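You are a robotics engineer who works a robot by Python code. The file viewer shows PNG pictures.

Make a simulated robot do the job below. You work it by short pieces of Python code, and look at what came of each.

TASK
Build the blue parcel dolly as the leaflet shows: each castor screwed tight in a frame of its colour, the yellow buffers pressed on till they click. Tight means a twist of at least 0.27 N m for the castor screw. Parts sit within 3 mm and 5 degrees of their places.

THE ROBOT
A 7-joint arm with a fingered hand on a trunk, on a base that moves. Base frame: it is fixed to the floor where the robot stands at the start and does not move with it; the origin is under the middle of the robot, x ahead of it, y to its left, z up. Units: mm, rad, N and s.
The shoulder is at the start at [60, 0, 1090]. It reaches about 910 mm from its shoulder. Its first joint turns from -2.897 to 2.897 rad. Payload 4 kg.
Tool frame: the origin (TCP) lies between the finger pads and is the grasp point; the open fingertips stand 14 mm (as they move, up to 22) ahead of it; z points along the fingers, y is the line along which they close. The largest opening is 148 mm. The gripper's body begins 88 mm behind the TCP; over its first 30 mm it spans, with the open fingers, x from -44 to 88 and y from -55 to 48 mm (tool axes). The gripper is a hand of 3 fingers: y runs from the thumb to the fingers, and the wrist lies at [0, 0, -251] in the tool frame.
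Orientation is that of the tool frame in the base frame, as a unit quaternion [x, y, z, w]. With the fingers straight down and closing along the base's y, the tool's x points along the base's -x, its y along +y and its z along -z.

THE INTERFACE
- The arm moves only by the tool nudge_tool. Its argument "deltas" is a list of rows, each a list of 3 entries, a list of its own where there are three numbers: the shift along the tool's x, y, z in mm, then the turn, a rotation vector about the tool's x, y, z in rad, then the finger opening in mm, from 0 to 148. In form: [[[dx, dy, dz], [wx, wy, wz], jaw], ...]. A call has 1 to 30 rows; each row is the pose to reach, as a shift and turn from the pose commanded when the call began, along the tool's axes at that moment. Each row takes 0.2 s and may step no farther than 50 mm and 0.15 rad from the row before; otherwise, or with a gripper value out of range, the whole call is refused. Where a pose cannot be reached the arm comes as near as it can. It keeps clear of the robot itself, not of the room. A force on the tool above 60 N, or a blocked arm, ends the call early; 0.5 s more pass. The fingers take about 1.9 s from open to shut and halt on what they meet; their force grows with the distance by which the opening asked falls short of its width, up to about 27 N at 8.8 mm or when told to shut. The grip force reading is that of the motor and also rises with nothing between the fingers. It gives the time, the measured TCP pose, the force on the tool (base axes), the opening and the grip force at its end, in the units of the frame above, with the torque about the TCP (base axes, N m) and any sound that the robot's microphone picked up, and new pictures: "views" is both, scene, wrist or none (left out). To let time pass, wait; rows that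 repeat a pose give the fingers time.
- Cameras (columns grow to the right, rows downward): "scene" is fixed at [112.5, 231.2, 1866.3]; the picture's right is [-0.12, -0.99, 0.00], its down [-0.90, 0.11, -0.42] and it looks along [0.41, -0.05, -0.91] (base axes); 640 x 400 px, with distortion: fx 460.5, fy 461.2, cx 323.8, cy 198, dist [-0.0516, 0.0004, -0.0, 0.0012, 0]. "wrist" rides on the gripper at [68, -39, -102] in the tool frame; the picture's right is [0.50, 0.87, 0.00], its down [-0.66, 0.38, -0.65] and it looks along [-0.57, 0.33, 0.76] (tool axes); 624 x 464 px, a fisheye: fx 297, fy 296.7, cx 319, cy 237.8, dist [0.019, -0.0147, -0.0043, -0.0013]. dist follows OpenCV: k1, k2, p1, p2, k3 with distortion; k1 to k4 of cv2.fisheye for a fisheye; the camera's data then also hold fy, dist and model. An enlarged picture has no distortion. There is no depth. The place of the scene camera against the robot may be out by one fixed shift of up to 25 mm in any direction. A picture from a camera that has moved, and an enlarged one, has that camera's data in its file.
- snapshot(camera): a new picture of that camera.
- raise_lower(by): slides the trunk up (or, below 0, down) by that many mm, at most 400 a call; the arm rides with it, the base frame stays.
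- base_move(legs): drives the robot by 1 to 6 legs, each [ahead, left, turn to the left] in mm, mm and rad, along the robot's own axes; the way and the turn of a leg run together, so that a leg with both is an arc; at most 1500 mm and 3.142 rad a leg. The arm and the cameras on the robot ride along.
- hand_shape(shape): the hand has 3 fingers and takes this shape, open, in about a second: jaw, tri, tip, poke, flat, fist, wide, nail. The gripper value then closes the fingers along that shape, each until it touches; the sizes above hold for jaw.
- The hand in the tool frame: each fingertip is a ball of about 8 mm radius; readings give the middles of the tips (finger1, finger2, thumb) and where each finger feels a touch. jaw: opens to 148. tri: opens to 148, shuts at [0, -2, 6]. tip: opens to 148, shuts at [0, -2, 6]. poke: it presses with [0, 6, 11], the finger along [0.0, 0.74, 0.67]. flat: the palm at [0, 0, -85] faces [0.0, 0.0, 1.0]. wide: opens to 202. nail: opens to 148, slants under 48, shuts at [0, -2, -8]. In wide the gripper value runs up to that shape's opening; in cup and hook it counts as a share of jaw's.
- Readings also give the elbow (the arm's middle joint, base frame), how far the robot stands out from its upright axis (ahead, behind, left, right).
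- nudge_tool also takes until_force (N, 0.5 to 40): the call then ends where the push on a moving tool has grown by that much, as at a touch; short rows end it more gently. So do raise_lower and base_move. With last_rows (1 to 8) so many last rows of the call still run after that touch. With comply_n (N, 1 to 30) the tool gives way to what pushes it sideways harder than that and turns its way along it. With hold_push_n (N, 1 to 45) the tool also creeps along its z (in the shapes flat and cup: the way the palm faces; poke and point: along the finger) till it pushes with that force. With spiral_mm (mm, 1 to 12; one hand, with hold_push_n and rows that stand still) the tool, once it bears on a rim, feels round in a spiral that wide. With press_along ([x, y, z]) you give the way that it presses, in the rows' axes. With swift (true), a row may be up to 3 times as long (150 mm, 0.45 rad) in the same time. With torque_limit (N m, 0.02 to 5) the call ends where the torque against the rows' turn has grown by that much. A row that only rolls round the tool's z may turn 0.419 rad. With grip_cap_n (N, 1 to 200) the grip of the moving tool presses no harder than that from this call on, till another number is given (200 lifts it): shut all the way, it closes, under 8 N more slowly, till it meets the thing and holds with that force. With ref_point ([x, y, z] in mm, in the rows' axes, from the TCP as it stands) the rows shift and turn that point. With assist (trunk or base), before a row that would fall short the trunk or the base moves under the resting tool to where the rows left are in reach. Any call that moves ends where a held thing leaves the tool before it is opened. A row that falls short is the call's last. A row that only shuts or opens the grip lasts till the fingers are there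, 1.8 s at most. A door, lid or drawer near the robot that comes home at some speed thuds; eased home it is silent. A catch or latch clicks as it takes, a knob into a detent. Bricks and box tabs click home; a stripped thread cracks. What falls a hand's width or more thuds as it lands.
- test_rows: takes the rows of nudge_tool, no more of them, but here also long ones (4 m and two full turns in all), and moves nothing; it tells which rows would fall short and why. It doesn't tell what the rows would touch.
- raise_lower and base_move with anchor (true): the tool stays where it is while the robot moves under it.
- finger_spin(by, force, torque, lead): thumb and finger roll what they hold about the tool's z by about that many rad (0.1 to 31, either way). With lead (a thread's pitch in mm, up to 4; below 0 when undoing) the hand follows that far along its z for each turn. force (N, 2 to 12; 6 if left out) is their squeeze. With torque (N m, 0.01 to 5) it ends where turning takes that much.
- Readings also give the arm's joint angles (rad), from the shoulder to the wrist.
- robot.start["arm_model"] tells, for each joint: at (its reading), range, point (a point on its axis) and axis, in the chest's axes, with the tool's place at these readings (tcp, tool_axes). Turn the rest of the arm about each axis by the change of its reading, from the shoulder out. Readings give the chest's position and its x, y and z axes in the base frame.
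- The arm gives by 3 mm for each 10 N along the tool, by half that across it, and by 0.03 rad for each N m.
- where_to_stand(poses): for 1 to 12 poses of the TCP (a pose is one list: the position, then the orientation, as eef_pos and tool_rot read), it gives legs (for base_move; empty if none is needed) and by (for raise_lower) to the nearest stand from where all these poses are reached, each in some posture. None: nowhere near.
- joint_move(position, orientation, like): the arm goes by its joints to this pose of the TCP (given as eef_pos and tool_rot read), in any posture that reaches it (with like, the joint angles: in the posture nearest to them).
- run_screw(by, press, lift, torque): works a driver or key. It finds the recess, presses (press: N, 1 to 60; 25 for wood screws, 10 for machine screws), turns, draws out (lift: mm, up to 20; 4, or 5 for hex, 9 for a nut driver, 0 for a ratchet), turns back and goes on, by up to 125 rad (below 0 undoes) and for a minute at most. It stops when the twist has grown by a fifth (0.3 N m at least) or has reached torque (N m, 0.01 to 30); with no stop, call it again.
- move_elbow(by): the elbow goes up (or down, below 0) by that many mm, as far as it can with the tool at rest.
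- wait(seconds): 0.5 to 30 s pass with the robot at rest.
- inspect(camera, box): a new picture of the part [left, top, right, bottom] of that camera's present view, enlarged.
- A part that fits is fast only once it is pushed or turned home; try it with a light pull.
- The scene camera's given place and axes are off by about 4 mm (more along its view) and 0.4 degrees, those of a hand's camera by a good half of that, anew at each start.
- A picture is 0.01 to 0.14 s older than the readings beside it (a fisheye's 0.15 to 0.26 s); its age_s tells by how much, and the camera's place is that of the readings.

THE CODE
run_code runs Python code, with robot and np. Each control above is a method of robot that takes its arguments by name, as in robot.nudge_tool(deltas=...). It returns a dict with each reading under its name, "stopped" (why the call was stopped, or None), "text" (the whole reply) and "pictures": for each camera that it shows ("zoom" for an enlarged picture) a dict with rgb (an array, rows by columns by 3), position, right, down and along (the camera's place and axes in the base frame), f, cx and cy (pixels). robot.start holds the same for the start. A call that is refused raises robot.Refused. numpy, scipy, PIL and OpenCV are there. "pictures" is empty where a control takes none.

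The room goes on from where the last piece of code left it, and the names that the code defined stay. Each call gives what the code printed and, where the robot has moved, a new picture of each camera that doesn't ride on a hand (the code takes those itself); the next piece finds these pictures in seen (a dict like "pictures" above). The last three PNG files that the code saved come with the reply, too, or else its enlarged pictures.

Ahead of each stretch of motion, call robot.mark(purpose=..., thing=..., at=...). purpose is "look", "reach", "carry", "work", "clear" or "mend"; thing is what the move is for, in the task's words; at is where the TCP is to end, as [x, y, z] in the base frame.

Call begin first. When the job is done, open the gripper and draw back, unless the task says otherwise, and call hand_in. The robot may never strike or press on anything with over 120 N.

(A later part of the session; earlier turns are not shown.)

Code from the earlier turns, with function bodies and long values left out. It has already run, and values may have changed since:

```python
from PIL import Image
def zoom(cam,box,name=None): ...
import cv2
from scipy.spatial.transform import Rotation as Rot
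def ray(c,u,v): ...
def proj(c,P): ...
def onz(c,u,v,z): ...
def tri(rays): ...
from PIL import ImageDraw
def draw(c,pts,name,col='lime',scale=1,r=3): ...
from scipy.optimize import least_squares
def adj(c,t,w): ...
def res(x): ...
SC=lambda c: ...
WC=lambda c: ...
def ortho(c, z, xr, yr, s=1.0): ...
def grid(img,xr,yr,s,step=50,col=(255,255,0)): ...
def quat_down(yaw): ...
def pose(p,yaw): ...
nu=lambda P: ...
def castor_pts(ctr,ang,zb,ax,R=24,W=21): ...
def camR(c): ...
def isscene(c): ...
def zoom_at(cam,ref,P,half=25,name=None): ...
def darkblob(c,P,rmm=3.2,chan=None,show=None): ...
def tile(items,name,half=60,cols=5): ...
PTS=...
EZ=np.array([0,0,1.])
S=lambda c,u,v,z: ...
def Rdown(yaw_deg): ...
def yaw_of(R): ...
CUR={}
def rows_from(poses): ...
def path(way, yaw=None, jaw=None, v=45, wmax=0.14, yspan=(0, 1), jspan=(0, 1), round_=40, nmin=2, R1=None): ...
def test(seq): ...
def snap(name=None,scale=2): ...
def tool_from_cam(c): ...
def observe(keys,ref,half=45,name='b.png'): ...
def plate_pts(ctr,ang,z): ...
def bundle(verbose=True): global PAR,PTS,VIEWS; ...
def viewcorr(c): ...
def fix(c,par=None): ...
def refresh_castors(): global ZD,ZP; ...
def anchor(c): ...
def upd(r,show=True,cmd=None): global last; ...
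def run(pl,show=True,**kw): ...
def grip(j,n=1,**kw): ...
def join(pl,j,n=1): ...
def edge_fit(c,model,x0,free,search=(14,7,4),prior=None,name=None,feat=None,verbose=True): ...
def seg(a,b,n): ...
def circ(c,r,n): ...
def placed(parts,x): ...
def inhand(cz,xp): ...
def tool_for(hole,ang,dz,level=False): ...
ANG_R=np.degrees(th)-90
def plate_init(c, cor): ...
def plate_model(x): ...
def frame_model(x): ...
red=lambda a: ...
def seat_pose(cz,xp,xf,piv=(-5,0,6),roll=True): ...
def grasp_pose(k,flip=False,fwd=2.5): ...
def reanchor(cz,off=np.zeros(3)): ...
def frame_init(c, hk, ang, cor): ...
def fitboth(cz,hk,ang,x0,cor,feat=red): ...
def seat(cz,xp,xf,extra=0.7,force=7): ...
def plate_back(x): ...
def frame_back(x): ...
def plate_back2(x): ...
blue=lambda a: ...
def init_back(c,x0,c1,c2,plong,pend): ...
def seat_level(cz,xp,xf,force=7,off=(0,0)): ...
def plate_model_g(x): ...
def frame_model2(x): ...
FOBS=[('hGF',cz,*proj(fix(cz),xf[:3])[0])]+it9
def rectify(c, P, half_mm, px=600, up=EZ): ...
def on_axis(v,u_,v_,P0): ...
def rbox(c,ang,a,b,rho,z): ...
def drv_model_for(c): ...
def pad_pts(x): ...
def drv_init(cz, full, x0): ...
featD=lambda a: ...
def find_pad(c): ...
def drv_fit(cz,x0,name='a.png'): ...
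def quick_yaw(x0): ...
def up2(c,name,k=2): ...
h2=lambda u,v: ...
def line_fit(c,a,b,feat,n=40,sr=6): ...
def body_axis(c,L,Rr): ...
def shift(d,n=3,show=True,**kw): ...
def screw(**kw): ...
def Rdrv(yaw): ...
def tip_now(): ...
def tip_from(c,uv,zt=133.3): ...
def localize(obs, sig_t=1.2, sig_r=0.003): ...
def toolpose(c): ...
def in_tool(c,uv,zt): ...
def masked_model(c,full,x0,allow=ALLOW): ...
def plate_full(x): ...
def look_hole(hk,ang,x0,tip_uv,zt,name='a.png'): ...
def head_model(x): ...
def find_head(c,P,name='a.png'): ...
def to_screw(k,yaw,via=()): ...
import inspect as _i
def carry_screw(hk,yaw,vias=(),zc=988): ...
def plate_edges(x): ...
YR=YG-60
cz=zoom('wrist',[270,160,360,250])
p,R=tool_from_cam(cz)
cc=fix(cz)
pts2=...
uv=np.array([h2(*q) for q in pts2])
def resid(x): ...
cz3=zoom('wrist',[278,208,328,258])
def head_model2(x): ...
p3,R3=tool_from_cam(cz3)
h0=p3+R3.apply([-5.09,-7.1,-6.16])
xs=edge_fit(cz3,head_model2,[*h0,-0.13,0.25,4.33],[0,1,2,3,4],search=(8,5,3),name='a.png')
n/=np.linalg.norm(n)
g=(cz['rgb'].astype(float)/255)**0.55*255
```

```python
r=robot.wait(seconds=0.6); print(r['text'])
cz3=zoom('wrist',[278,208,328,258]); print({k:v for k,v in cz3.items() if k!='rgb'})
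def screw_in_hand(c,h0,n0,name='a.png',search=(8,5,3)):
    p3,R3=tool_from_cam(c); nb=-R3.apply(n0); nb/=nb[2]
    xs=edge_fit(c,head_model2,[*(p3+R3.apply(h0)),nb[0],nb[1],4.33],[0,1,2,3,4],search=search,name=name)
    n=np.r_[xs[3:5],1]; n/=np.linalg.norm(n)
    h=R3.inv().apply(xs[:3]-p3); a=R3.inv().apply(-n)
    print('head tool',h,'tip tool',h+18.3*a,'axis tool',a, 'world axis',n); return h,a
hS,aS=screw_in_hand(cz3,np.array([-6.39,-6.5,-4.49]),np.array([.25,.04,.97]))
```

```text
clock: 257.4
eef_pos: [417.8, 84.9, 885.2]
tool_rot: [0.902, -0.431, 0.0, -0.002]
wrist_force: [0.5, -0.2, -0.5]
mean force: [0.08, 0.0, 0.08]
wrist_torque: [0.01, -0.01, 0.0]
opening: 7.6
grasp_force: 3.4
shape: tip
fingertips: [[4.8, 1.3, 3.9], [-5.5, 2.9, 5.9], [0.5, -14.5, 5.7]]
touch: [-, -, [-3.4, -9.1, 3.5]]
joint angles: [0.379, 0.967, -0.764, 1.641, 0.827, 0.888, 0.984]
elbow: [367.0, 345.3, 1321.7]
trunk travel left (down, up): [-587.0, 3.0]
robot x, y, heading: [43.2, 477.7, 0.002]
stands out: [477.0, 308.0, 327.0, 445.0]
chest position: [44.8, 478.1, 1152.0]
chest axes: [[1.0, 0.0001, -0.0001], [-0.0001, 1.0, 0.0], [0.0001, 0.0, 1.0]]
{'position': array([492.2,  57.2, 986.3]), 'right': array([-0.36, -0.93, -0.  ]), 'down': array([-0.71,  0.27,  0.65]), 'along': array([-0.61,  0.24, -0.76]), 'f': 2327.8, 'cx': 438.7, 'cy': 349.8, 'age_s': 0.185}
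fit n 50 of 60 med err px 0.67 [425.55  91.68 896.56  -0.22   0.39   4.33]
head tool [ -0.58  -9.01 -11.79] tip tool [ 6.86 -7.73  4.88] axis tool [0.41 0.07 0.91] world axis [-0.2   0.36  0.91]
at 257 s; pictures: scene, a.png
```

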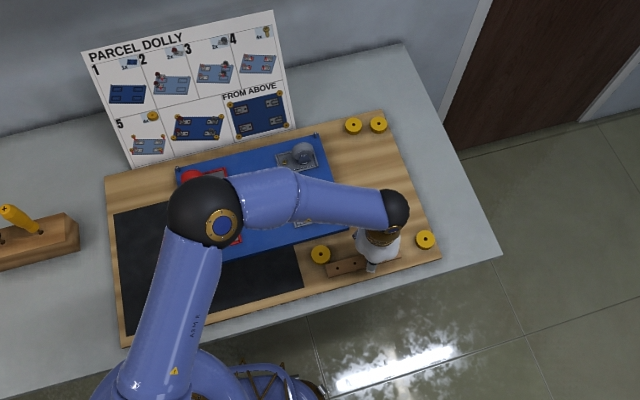

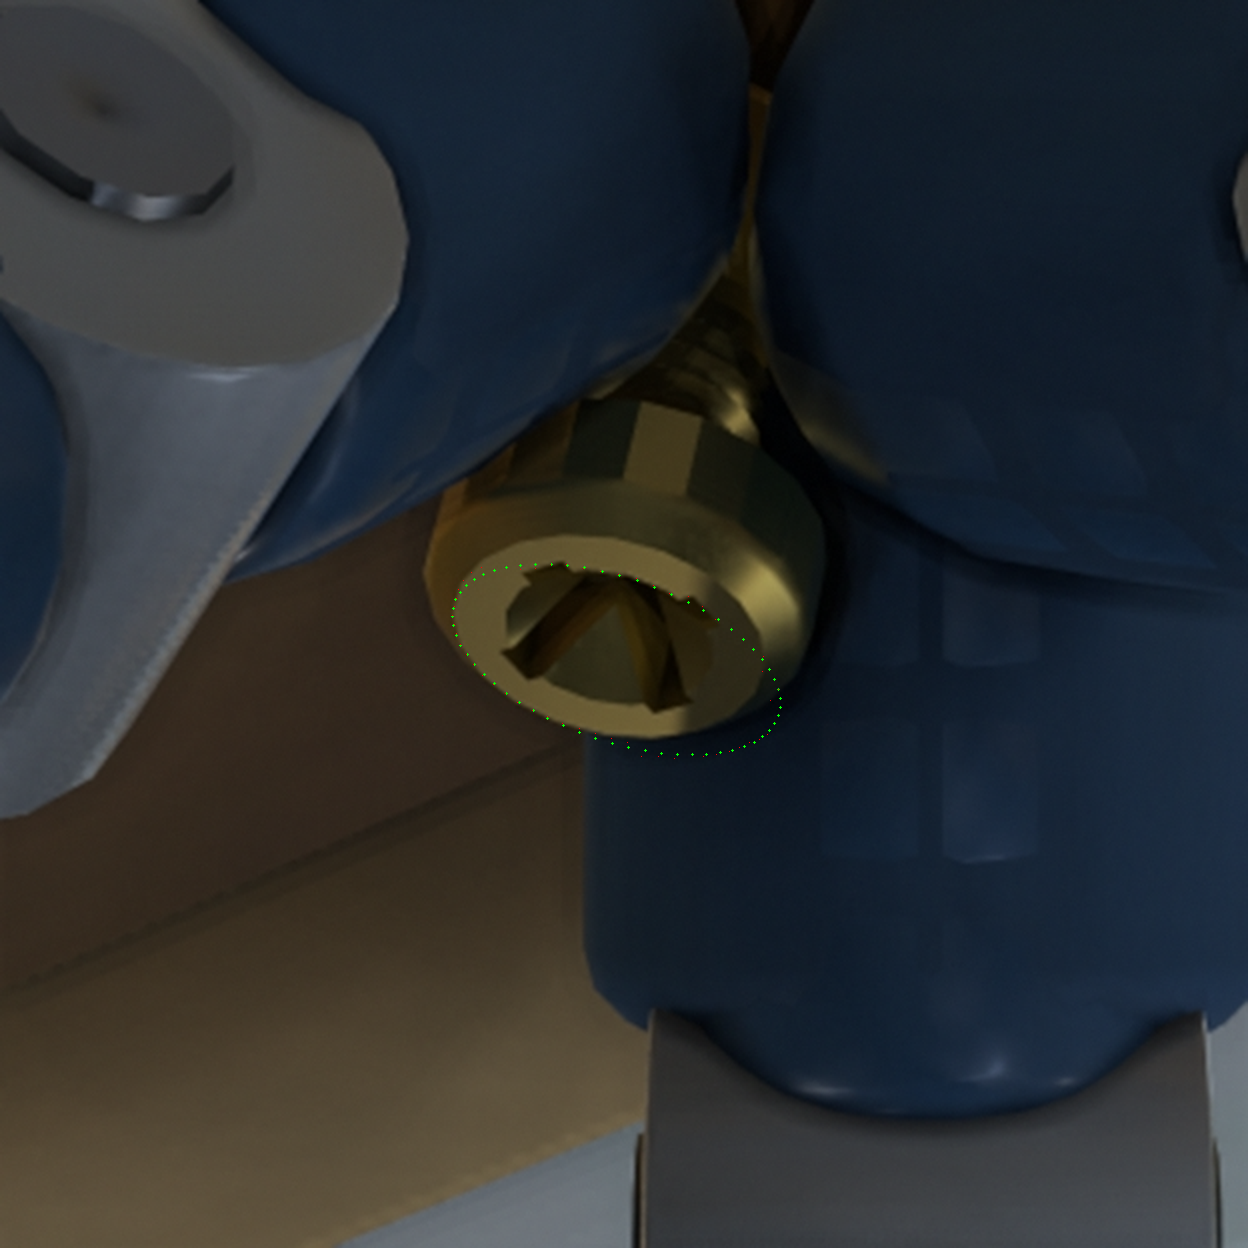

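```python
def fit_from_px(c,uv2,a0,name='a.png',z0=-4.0):
    h0=in_tool(c,h2(*uv2),z0)
    return screw_in_hand(c,h0,a0,name=name,search=(5,3,3))
hS,aS=fit_from_px(cz3,(606,636),np.array([.25,.04,.97]))
cz4=zoom('wrist',[288,190,328,230])
g=(cz4['rgb'].astype(float)/255)**0.45*255
im=Image.fromarray(g.astype(np.uint8)).resize((1248,1248),Image.LANCZOS); d=ImageDraw.Draw(im)
p4,R4=tool_from_cam(cz4); tip=hS+18.3*aS
e1=np.cross(aS,[0,1,0]); e1/=np.linalg.norm(e1); e2=np.cross(aS,e1); t=np.linspace(0,2*np.pi,60)[:,None]
for L_,col in ((18.3,'lime'),(4.3,'red')):
    for u,v in proj(fix(cz4),p4+R4.apply(hS+L_*aS+3*(np.cos(t)*e1+np.sin(t)*e2)))*2+.5: d.ellipse([u-1,v-1,u+1,v+1],fill=col)
im.save('b.png')
```

```text
fit n 59 of 60 med err px 0.23 [420.08  94.63 888.31  -0.13   0.21   4.33]
head tool [-6.29 -6.6  -3.54] tip tool [-1.94 -5.98 14.23] axis tool [0.24 0.03 0.97] world axis [-0.12  0.2   0.97]
at 257 s; pictures: a.png, b.png
```

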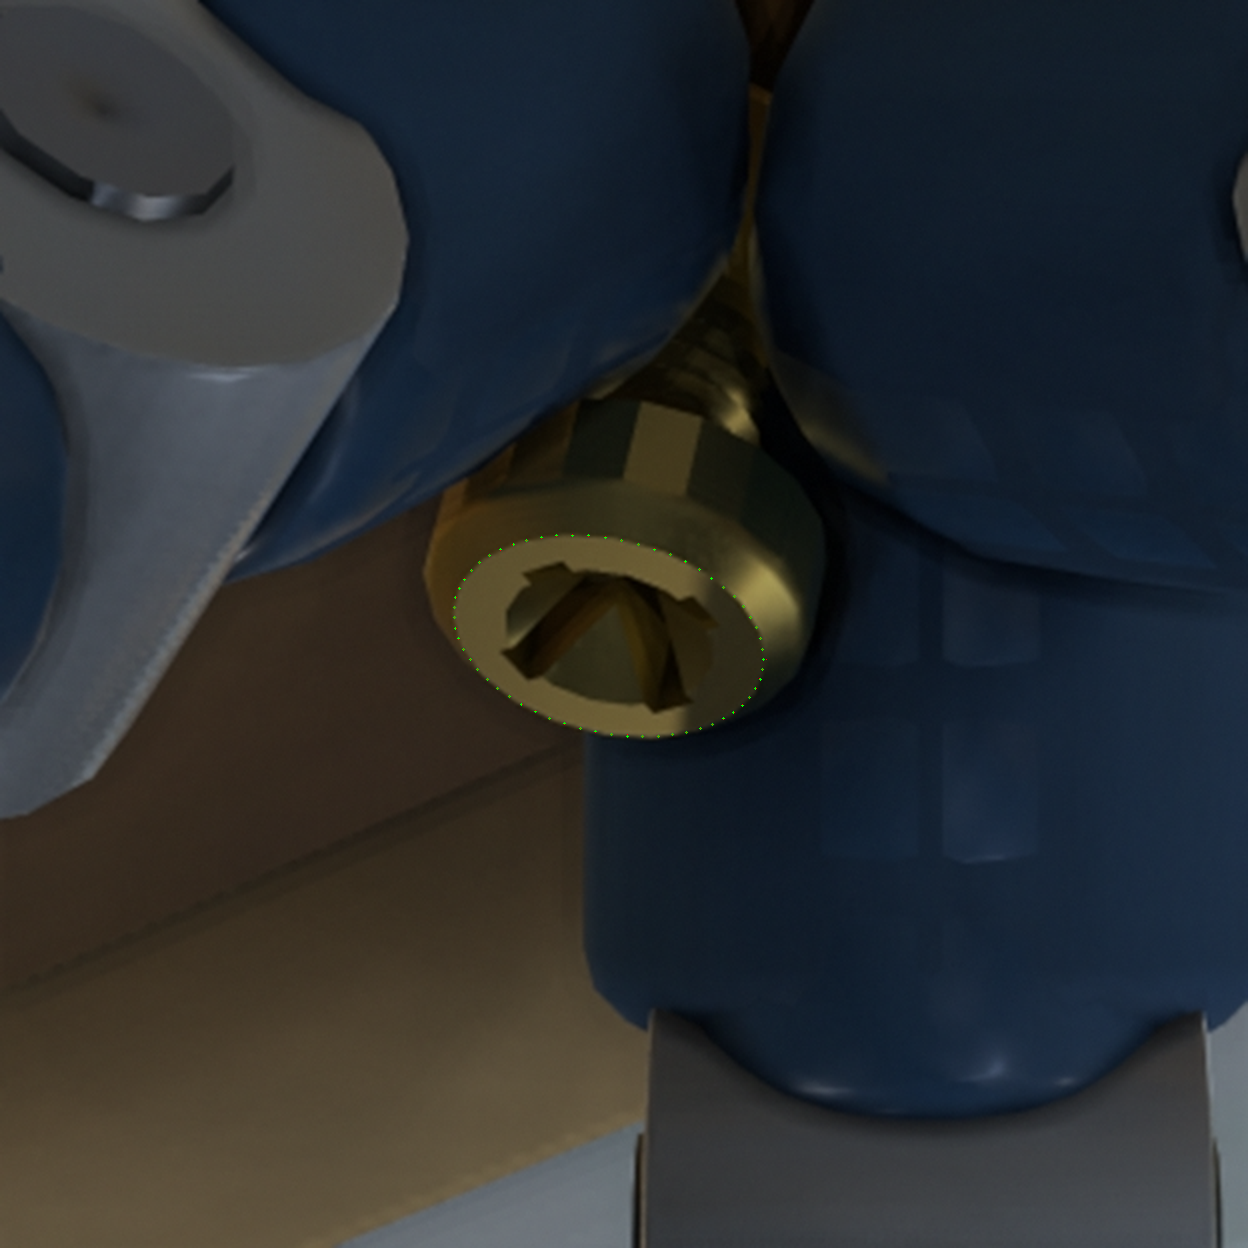

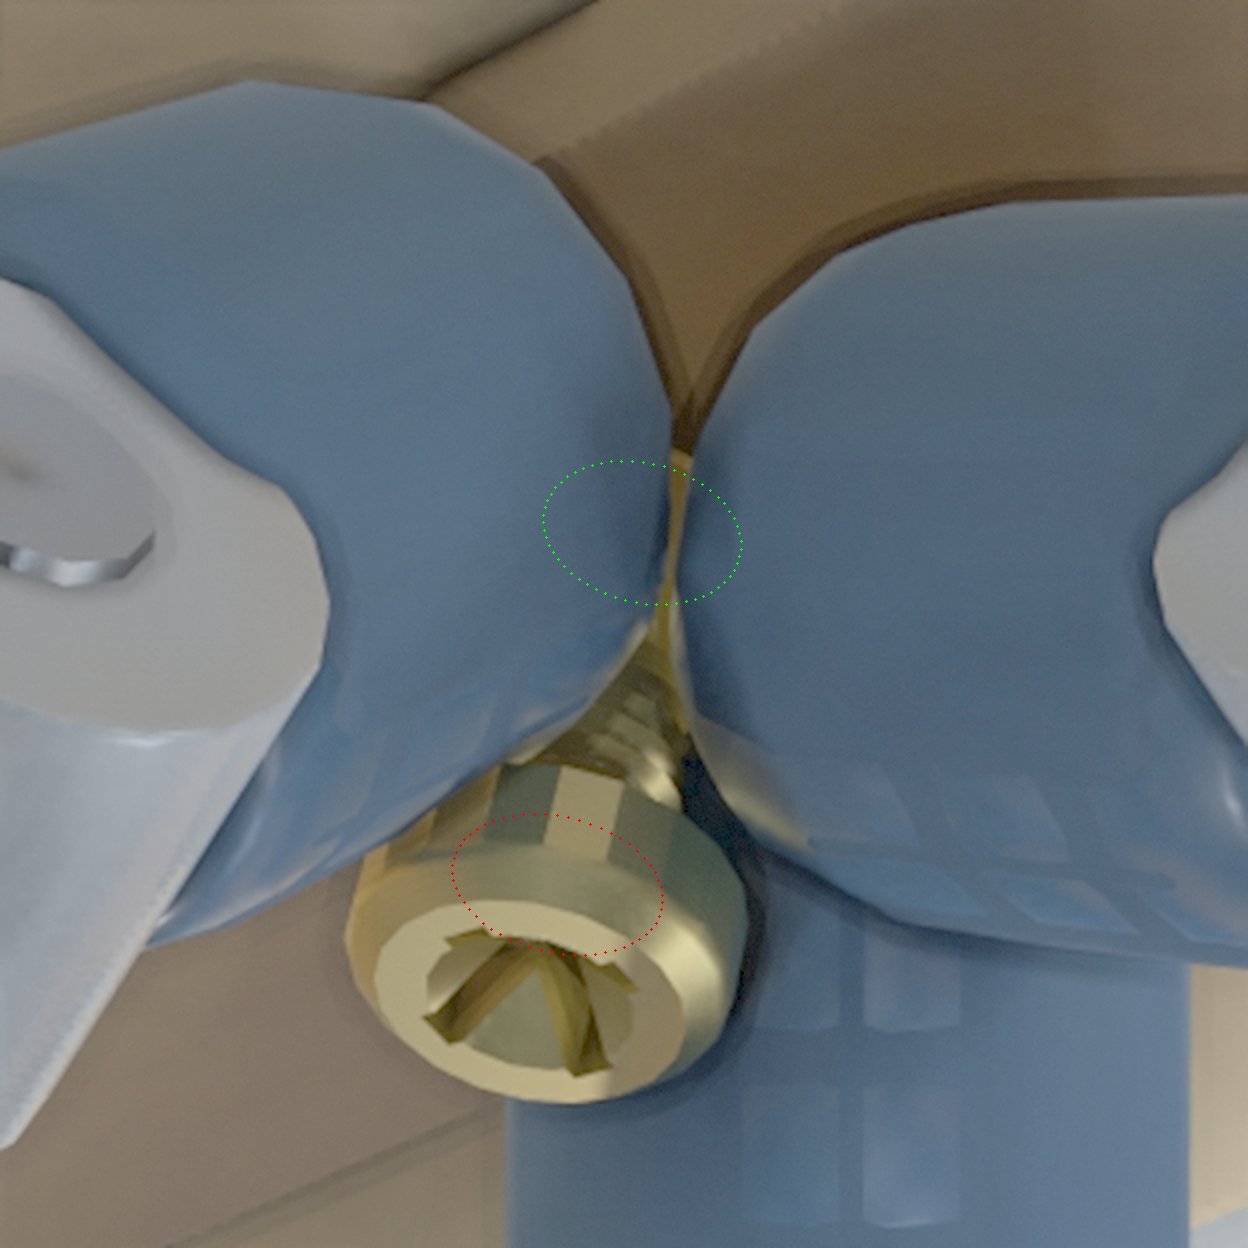

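```python
robot.mark(purpose='mend',thing='castor screw',at=[float(a) for a in CUR['p']+EZ*4])
p=CUR['p'].copy()
r=run(([(p+EZ*d,CUR['R'],0) for d in (1,2.5,4,4,4)],CUR['yaw'],0))
cz3=zoom('wrist',[278,208,328,258]); up2(cz3,'b.png')
hS,aS=screw_in_hand(cz3,hS,aS,search=(8,5,3))
```

```text
clock: 258.5
eef_pos: [417.2, 85.4, 889.0]
wrist_force: [0.1, 0.1, -0.9]
mean force: [0.03, -0.11, -0.48]
wrist_torque: [-0.02, -0.01, 0.01]
opening: 7.5
grasp_force: 3.3
fingertips: [[3.8, 0.7, 4.0], [-5.5, 2.9, 5.9], [0.5, -14.5, 5.7]]
touch: [-, -, [-3.5, -8.9, 4.2]]
joint angles: [0.375, 0.958, -0.768, 1.644, 0.822, 0.892, 0.984]
yaw meas 128.92 tilt [0.1  0.21] meas-cmd [-1.35  1.27 -0.6 ] stopped None
fit n 60 of 60 med err px 0.21 [419.01  93.45 892.75  -0.13   0.21   4.33]
head tool [-6.27 -6.54 -3.57] tip tool [-1.91 -6.   14.2 ] axis tool [0.24 0.03 0.97] world axis [-0.13  0.2   0.97]
at 259 s; pictures: scene, b.png, a.png
```

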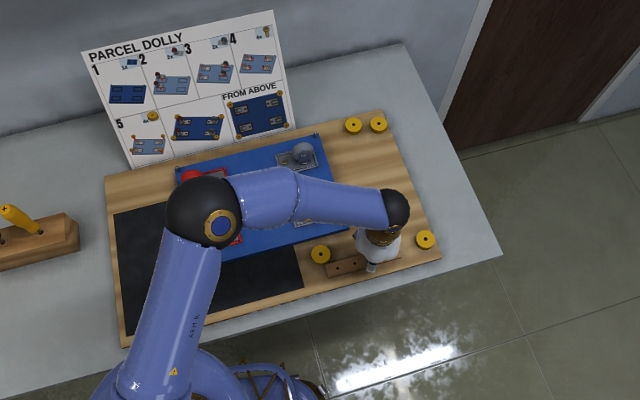

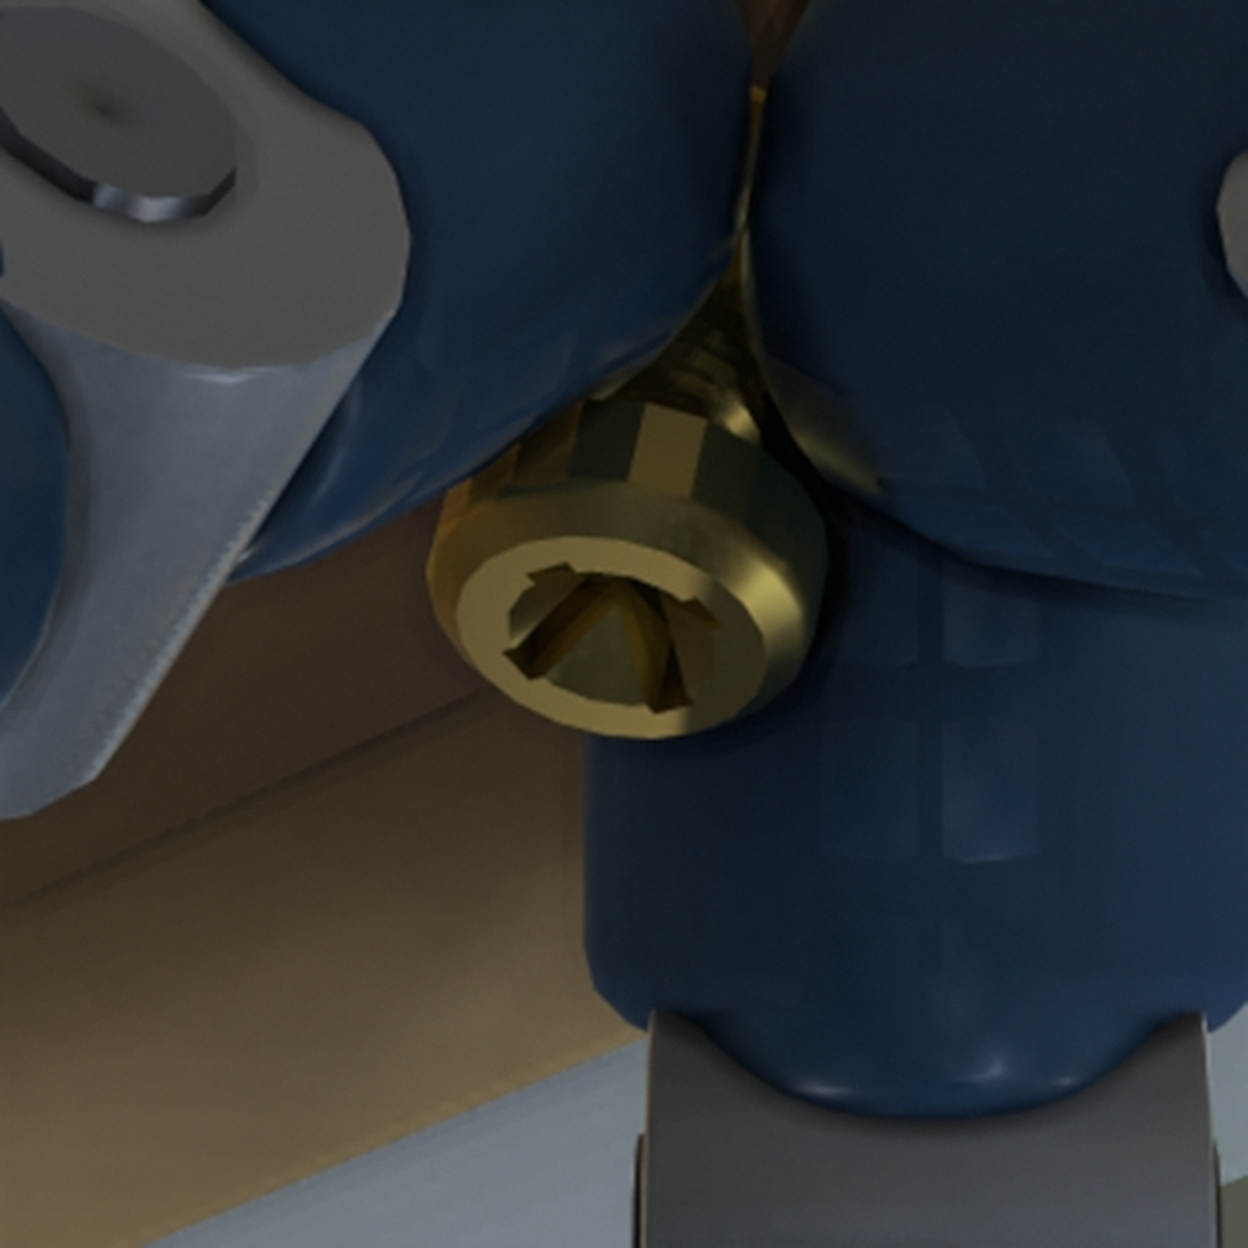

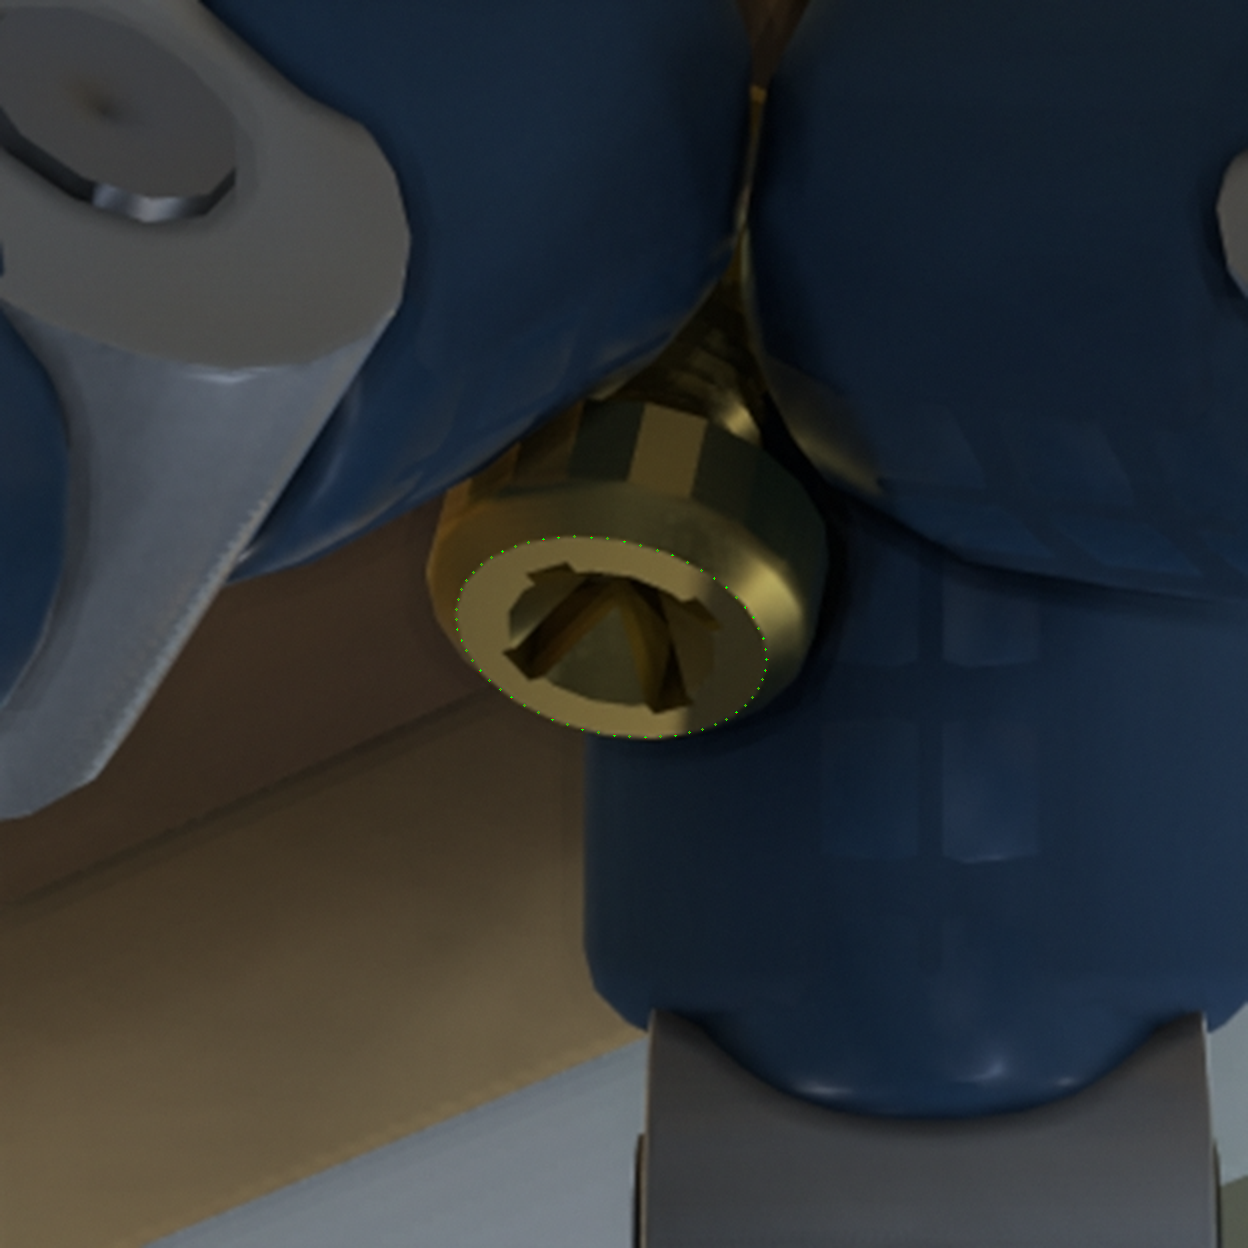

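```python
def align_down(Rb,a):
    ab=Rb.apply(a); ax_=np.cross(ab,-EZ); s_=np.linalg.norm(ax_)
    return Rot.from_rotvec(ax_/s_*np.arcsin(s_))*Rb
RA=align_down(Rdown(YR),aS); tS=hS+18.6*aS
g=np.r_[PTS['hRN'][:2],882.5+9]-RA.apply(tS)
p0=CUR['p'].copy()
pl=path([np.r_[p0[:2],950],np.r_[g[:2],950],g],yaw=YR,R1=RA,round_=40,v=35)
t=robot.test_rows(deltas=rows_from(pl[0][:30]))['text']; print(len(pl[0]),t)
assert t.startswith('every')
robot.mark(purpose='carry',thing='castor screw',at=[float(a) for a in g-EZ*9])
r=run(join(pl,0,1))
cz=zoom('wrist',[260,130,380,250]); up2(cz,'b.png')
cz3=zoom('wrist',[278,208,328,258])
hS,aS=screw_in_hand(cz3,hS,aS,search=(8,5,3))
```

```text
14 every row is in reach
fingertips at the last pose, as now bent (base frame): [[513.0, 381.0, 900.0], [505.0, 387.0, 900.0], [523.0, 394.0, 900.0]]
clock: 261.6
eef_pos: [511.1, 384.6, 904.2]
wrist_force: [-0.3, 0.1, 0.6]
wrist_torque: [0.01, 0.04, 0.02]
opening: 5.9
grasp_force: 3.2
fingertips: [[3.8, 0.7, 4.0], [-5.5, 2.9, 5.9], [0.4, -13.9, 5.5]]
touch: [-, -, [-3.4, -8.9, 4.3]]
joint angles: [-0.239, 0.848, -0.749, 1.824, 0.812, 1.038, 1.524]
yaw meas 128.87 tilt [-7.5  11.51] meas-cmd [-0.89  2.12 -0.75] stopped None
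fit n 59 of 60 med err px 0.22 [515.   391.68 909.09   0.02  -0.02   4.33]
head tool [-6.14 -6.39 -3.53] tip tool [-2.26 -5.87 14.34] axis tool [0.21 0.03 0.98] world axis [ 0.02 -0.02  1.  ]
at 262 s; pictures: scene, b.png, a.png
```

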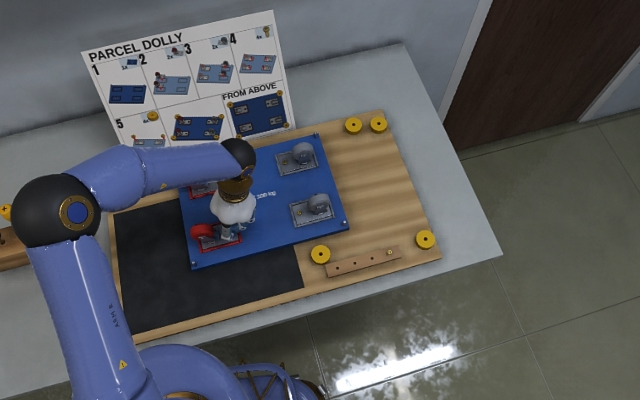

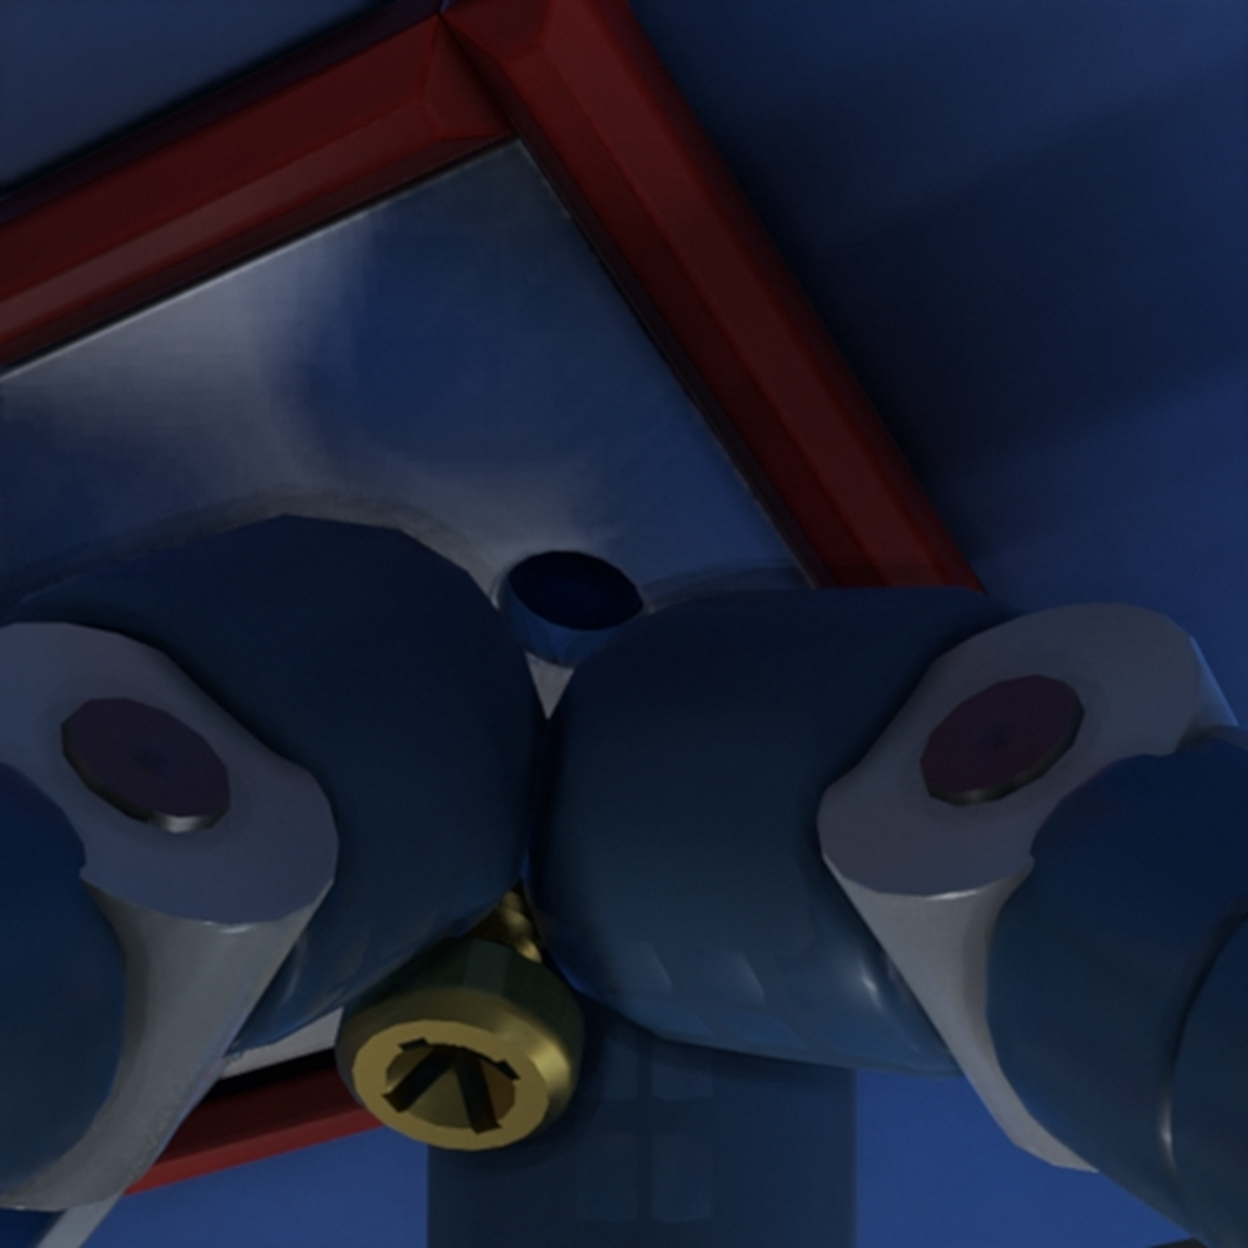

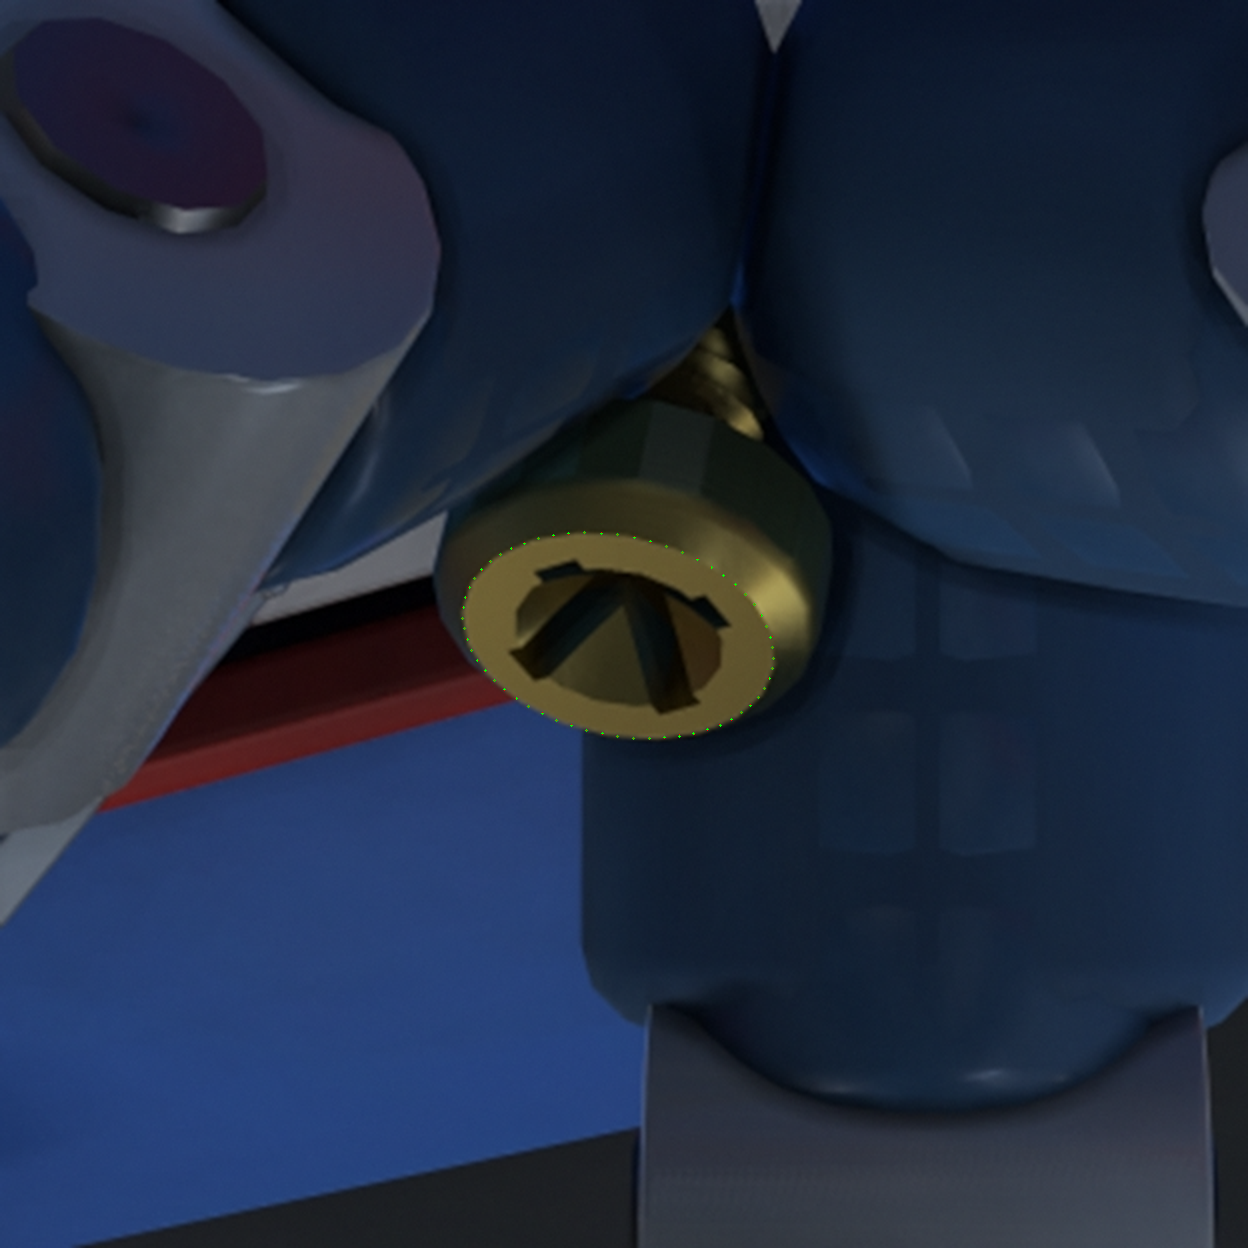

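```python
AL2=np.ones((1248,1248),np.uint8)
cv2.fillPoly(AL2,[np.array([(0,590),(140,535),(290,500),(420,515),(505,585),(540,655),(575,660),(650,600),(720,575),(990,575),(1248,590),(1248,1248),(420,1248),(420,1150),(330,1090),(330,1020),(235,1060),(200,1110),(0,1248)],np.int32)],0)
cc=fix(cz); H0=onz(cc,*h2(572,607),882.5); print(H0)
x0=[*H0,ANG_R,0,0,23.83,11.8,3.86]
x=edge_fit(cz,masked_model(cz,plate_full,x0,AL2),x0,[0,1,2,3,7,8],search=(6,4,3),name='a.png',prior=[2,2,3,0.5,1,1,1,1,1])
p,R=tool_from_cam(cz); Pt=p+R.apply(hS+18.6*aS); print('tip',Pt,'hole-tip',x[:3]-Pt,'hand',p)
xRN=x.copy()
```

```text
[518.54 388.69 882.5 ]
fit n 95 of 96 med err px 0.47 [519.06 388.6  882.57 -81.22   0.     0.    23.83  11.12   3.17]
tip [514.65 391.99 890.5 ] hole-tip [ 4.41 -3.39 -7.93] hand [513.33 383.75 904.05]
at 262 s; pictures: a.png
```

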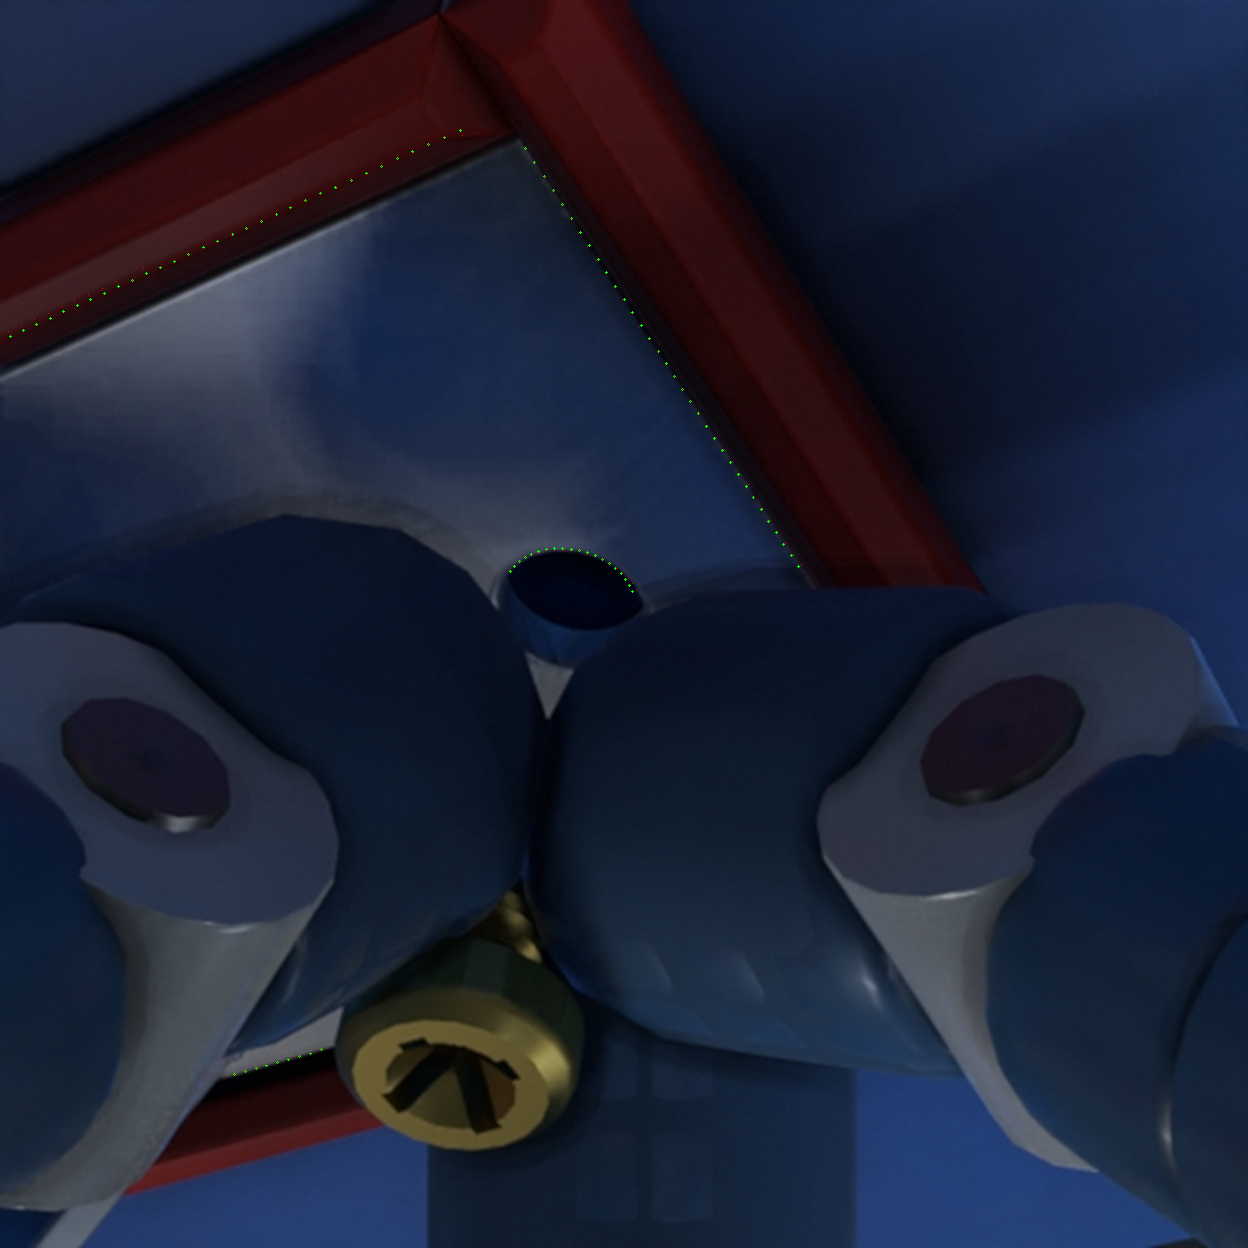

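```python
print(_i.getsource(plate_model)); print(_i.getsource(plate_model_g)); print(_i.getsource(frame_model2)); print(FOBS if len(str(FOBS))<1500 else type(FOBS))
r=robot.wait(seconds=0.5); print(r['eef_pos'])
czo=cz
cz=zoom('wrist',[260,130,380,250]); up2(cz,'b.png')
print(tool_from_cam(cz)[0],tool_from_cam(czo)[0])
```

```text
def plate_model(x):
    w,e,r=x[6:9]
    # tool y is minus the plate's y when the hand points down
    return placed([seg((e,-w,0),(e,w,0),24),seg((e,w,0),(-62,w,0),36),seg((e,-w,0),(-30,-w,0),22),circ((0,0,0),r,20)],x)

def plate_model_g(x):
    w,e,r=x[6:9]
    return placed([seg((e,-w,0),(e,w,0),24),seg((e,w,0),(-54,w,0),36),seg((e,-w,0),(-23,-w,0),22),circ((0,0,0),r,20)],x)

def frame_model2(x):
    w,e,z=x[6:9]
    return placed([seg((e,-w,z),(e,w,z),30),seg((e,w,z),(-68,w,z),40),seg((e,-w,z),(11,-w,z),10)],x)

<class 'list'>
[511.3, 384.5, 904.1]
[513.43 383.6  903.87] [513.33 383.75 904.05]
at 262 s; pictures: scene, b.png
```

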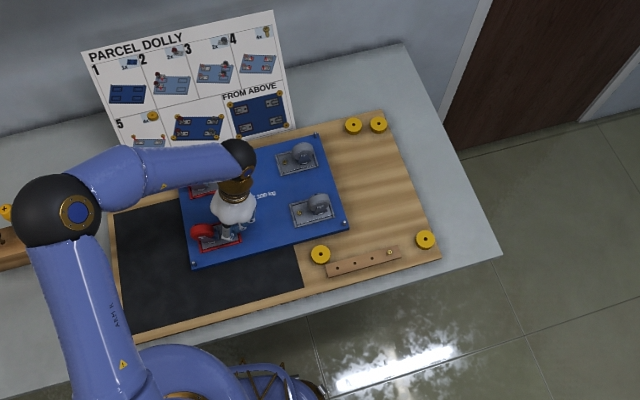

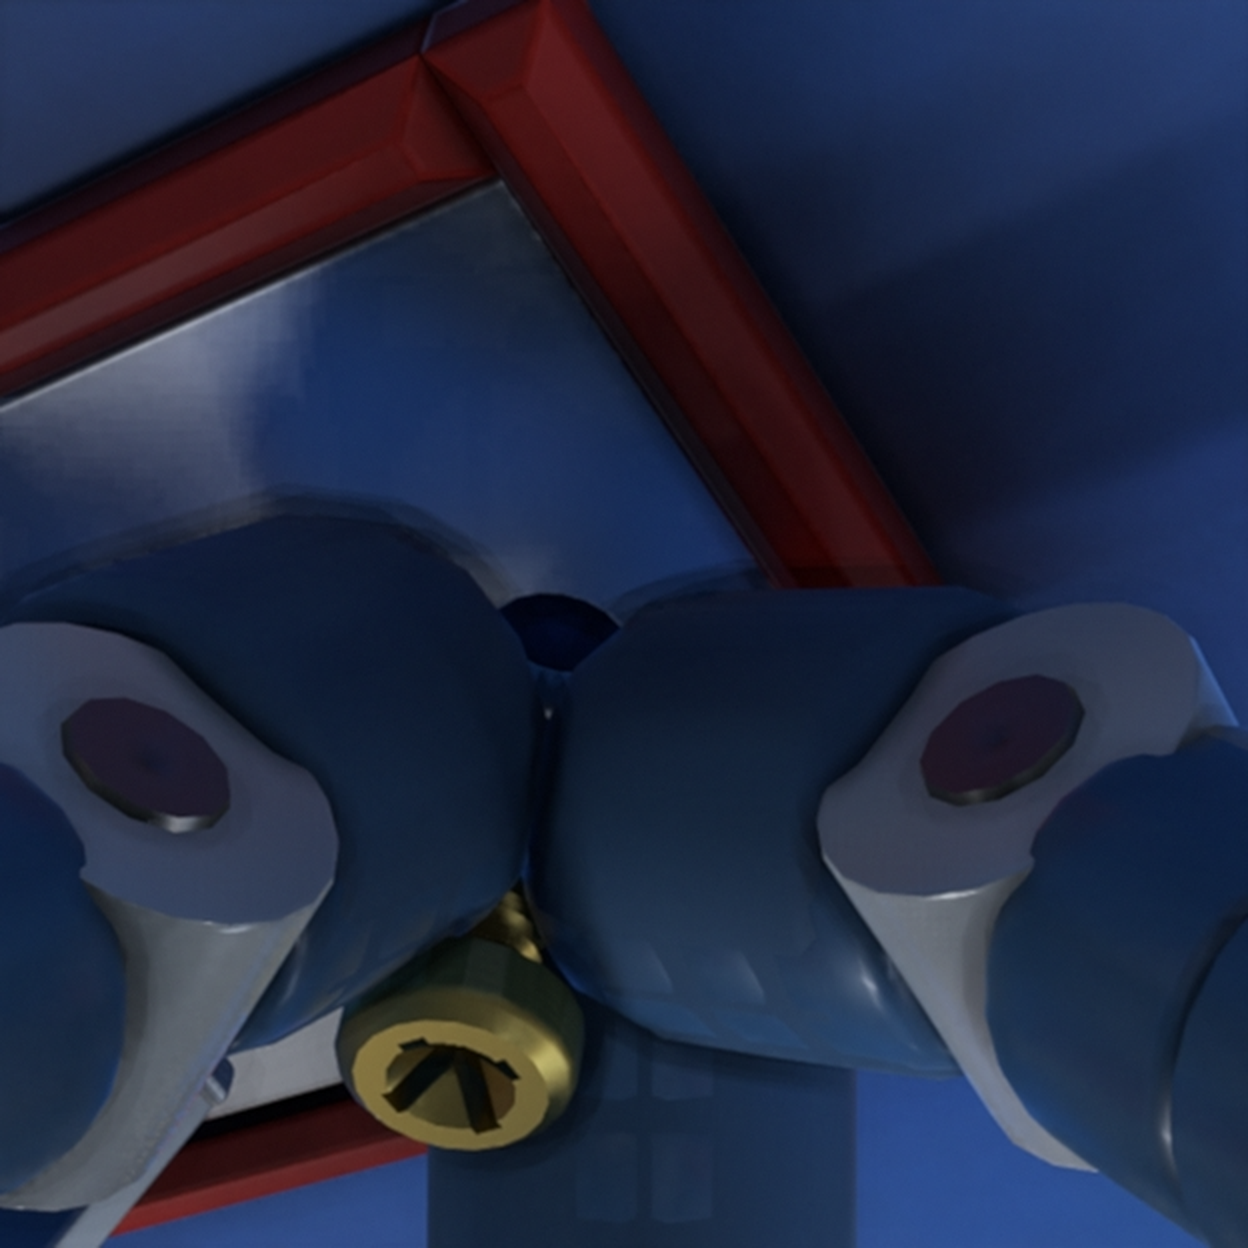

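```python
def init_from_px(c,far,end,near,hole=None,ang=ANG_R,w=23.83,e=11.8):
    cc=fix(c); ex_=np.array([np.cos(np.radians(ang)),np.sin(np.radians(ang)),0]); ey_=np.cross(EZ,ex_)
    def f(x):
        o=[]
        for q in far: o.append(abs((onz(cc,*h2(*q),x[2])-x)@ey_)-w)
        for q in near: o.append(abs((onz(cc,*h2(*q),x[2])-x)@ey_)-w)
        for q in end: o.append((onz(cc,*h2(*q),x[2])-x)@ex_-e)
        return o
    s=least_squares(f,np.r_[onz(cc,*h2(*(hole or (560,650))),882.5)]); return [*s.x,ang,0,0,w,e,3.86]
x0=init_from_px(czo,[(0,378),(518,140)],[(518,140),(815,585)],[(215,1080),(335,1048)])
xo=edge_fit(czo,masked_model(czo,plate_full,x0,AL2),x0,[0,1,2,3,7,8],search=(4,3),name='a.png',prior=[2,2,3,0.5,1,1,1,1,1])
x0=init_from_px(cz,[(0,409),(499,181)],[(499,181),(775,585)],[(205,1123),(338,1083)])
x=edge_fit(cz,masked_model(cz,plate_full,x0,AL2),x0,[0,1,2,3],search=(4,3),name='b.png',prior=[2,2,3,0.5,1,1,1,1,1])
p,R=tool_from_cam(cz); Pt=p+R.apply(hS+18.6*aS); print('tip',Pt,'hole-tip',x[:3]-Pt,'hand',p)
```

```text
fit n 94 of 94 med err px 0.28 [515.39 390.68 878.69 -80.83   0.     0.    23.83  11.89   3.82]
fit n 81 of 81 med err px 0.19 [515.88 390.58 882.09 -80.94   0.     0.    23.83  11.8    3.86]
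tip [514.78 391.84 890.32] hole-tip [ 1.09 -1.27 -8.23] hand [513.43 383.6  903.87]
at 262 s; pictures: a.png, b.png
```

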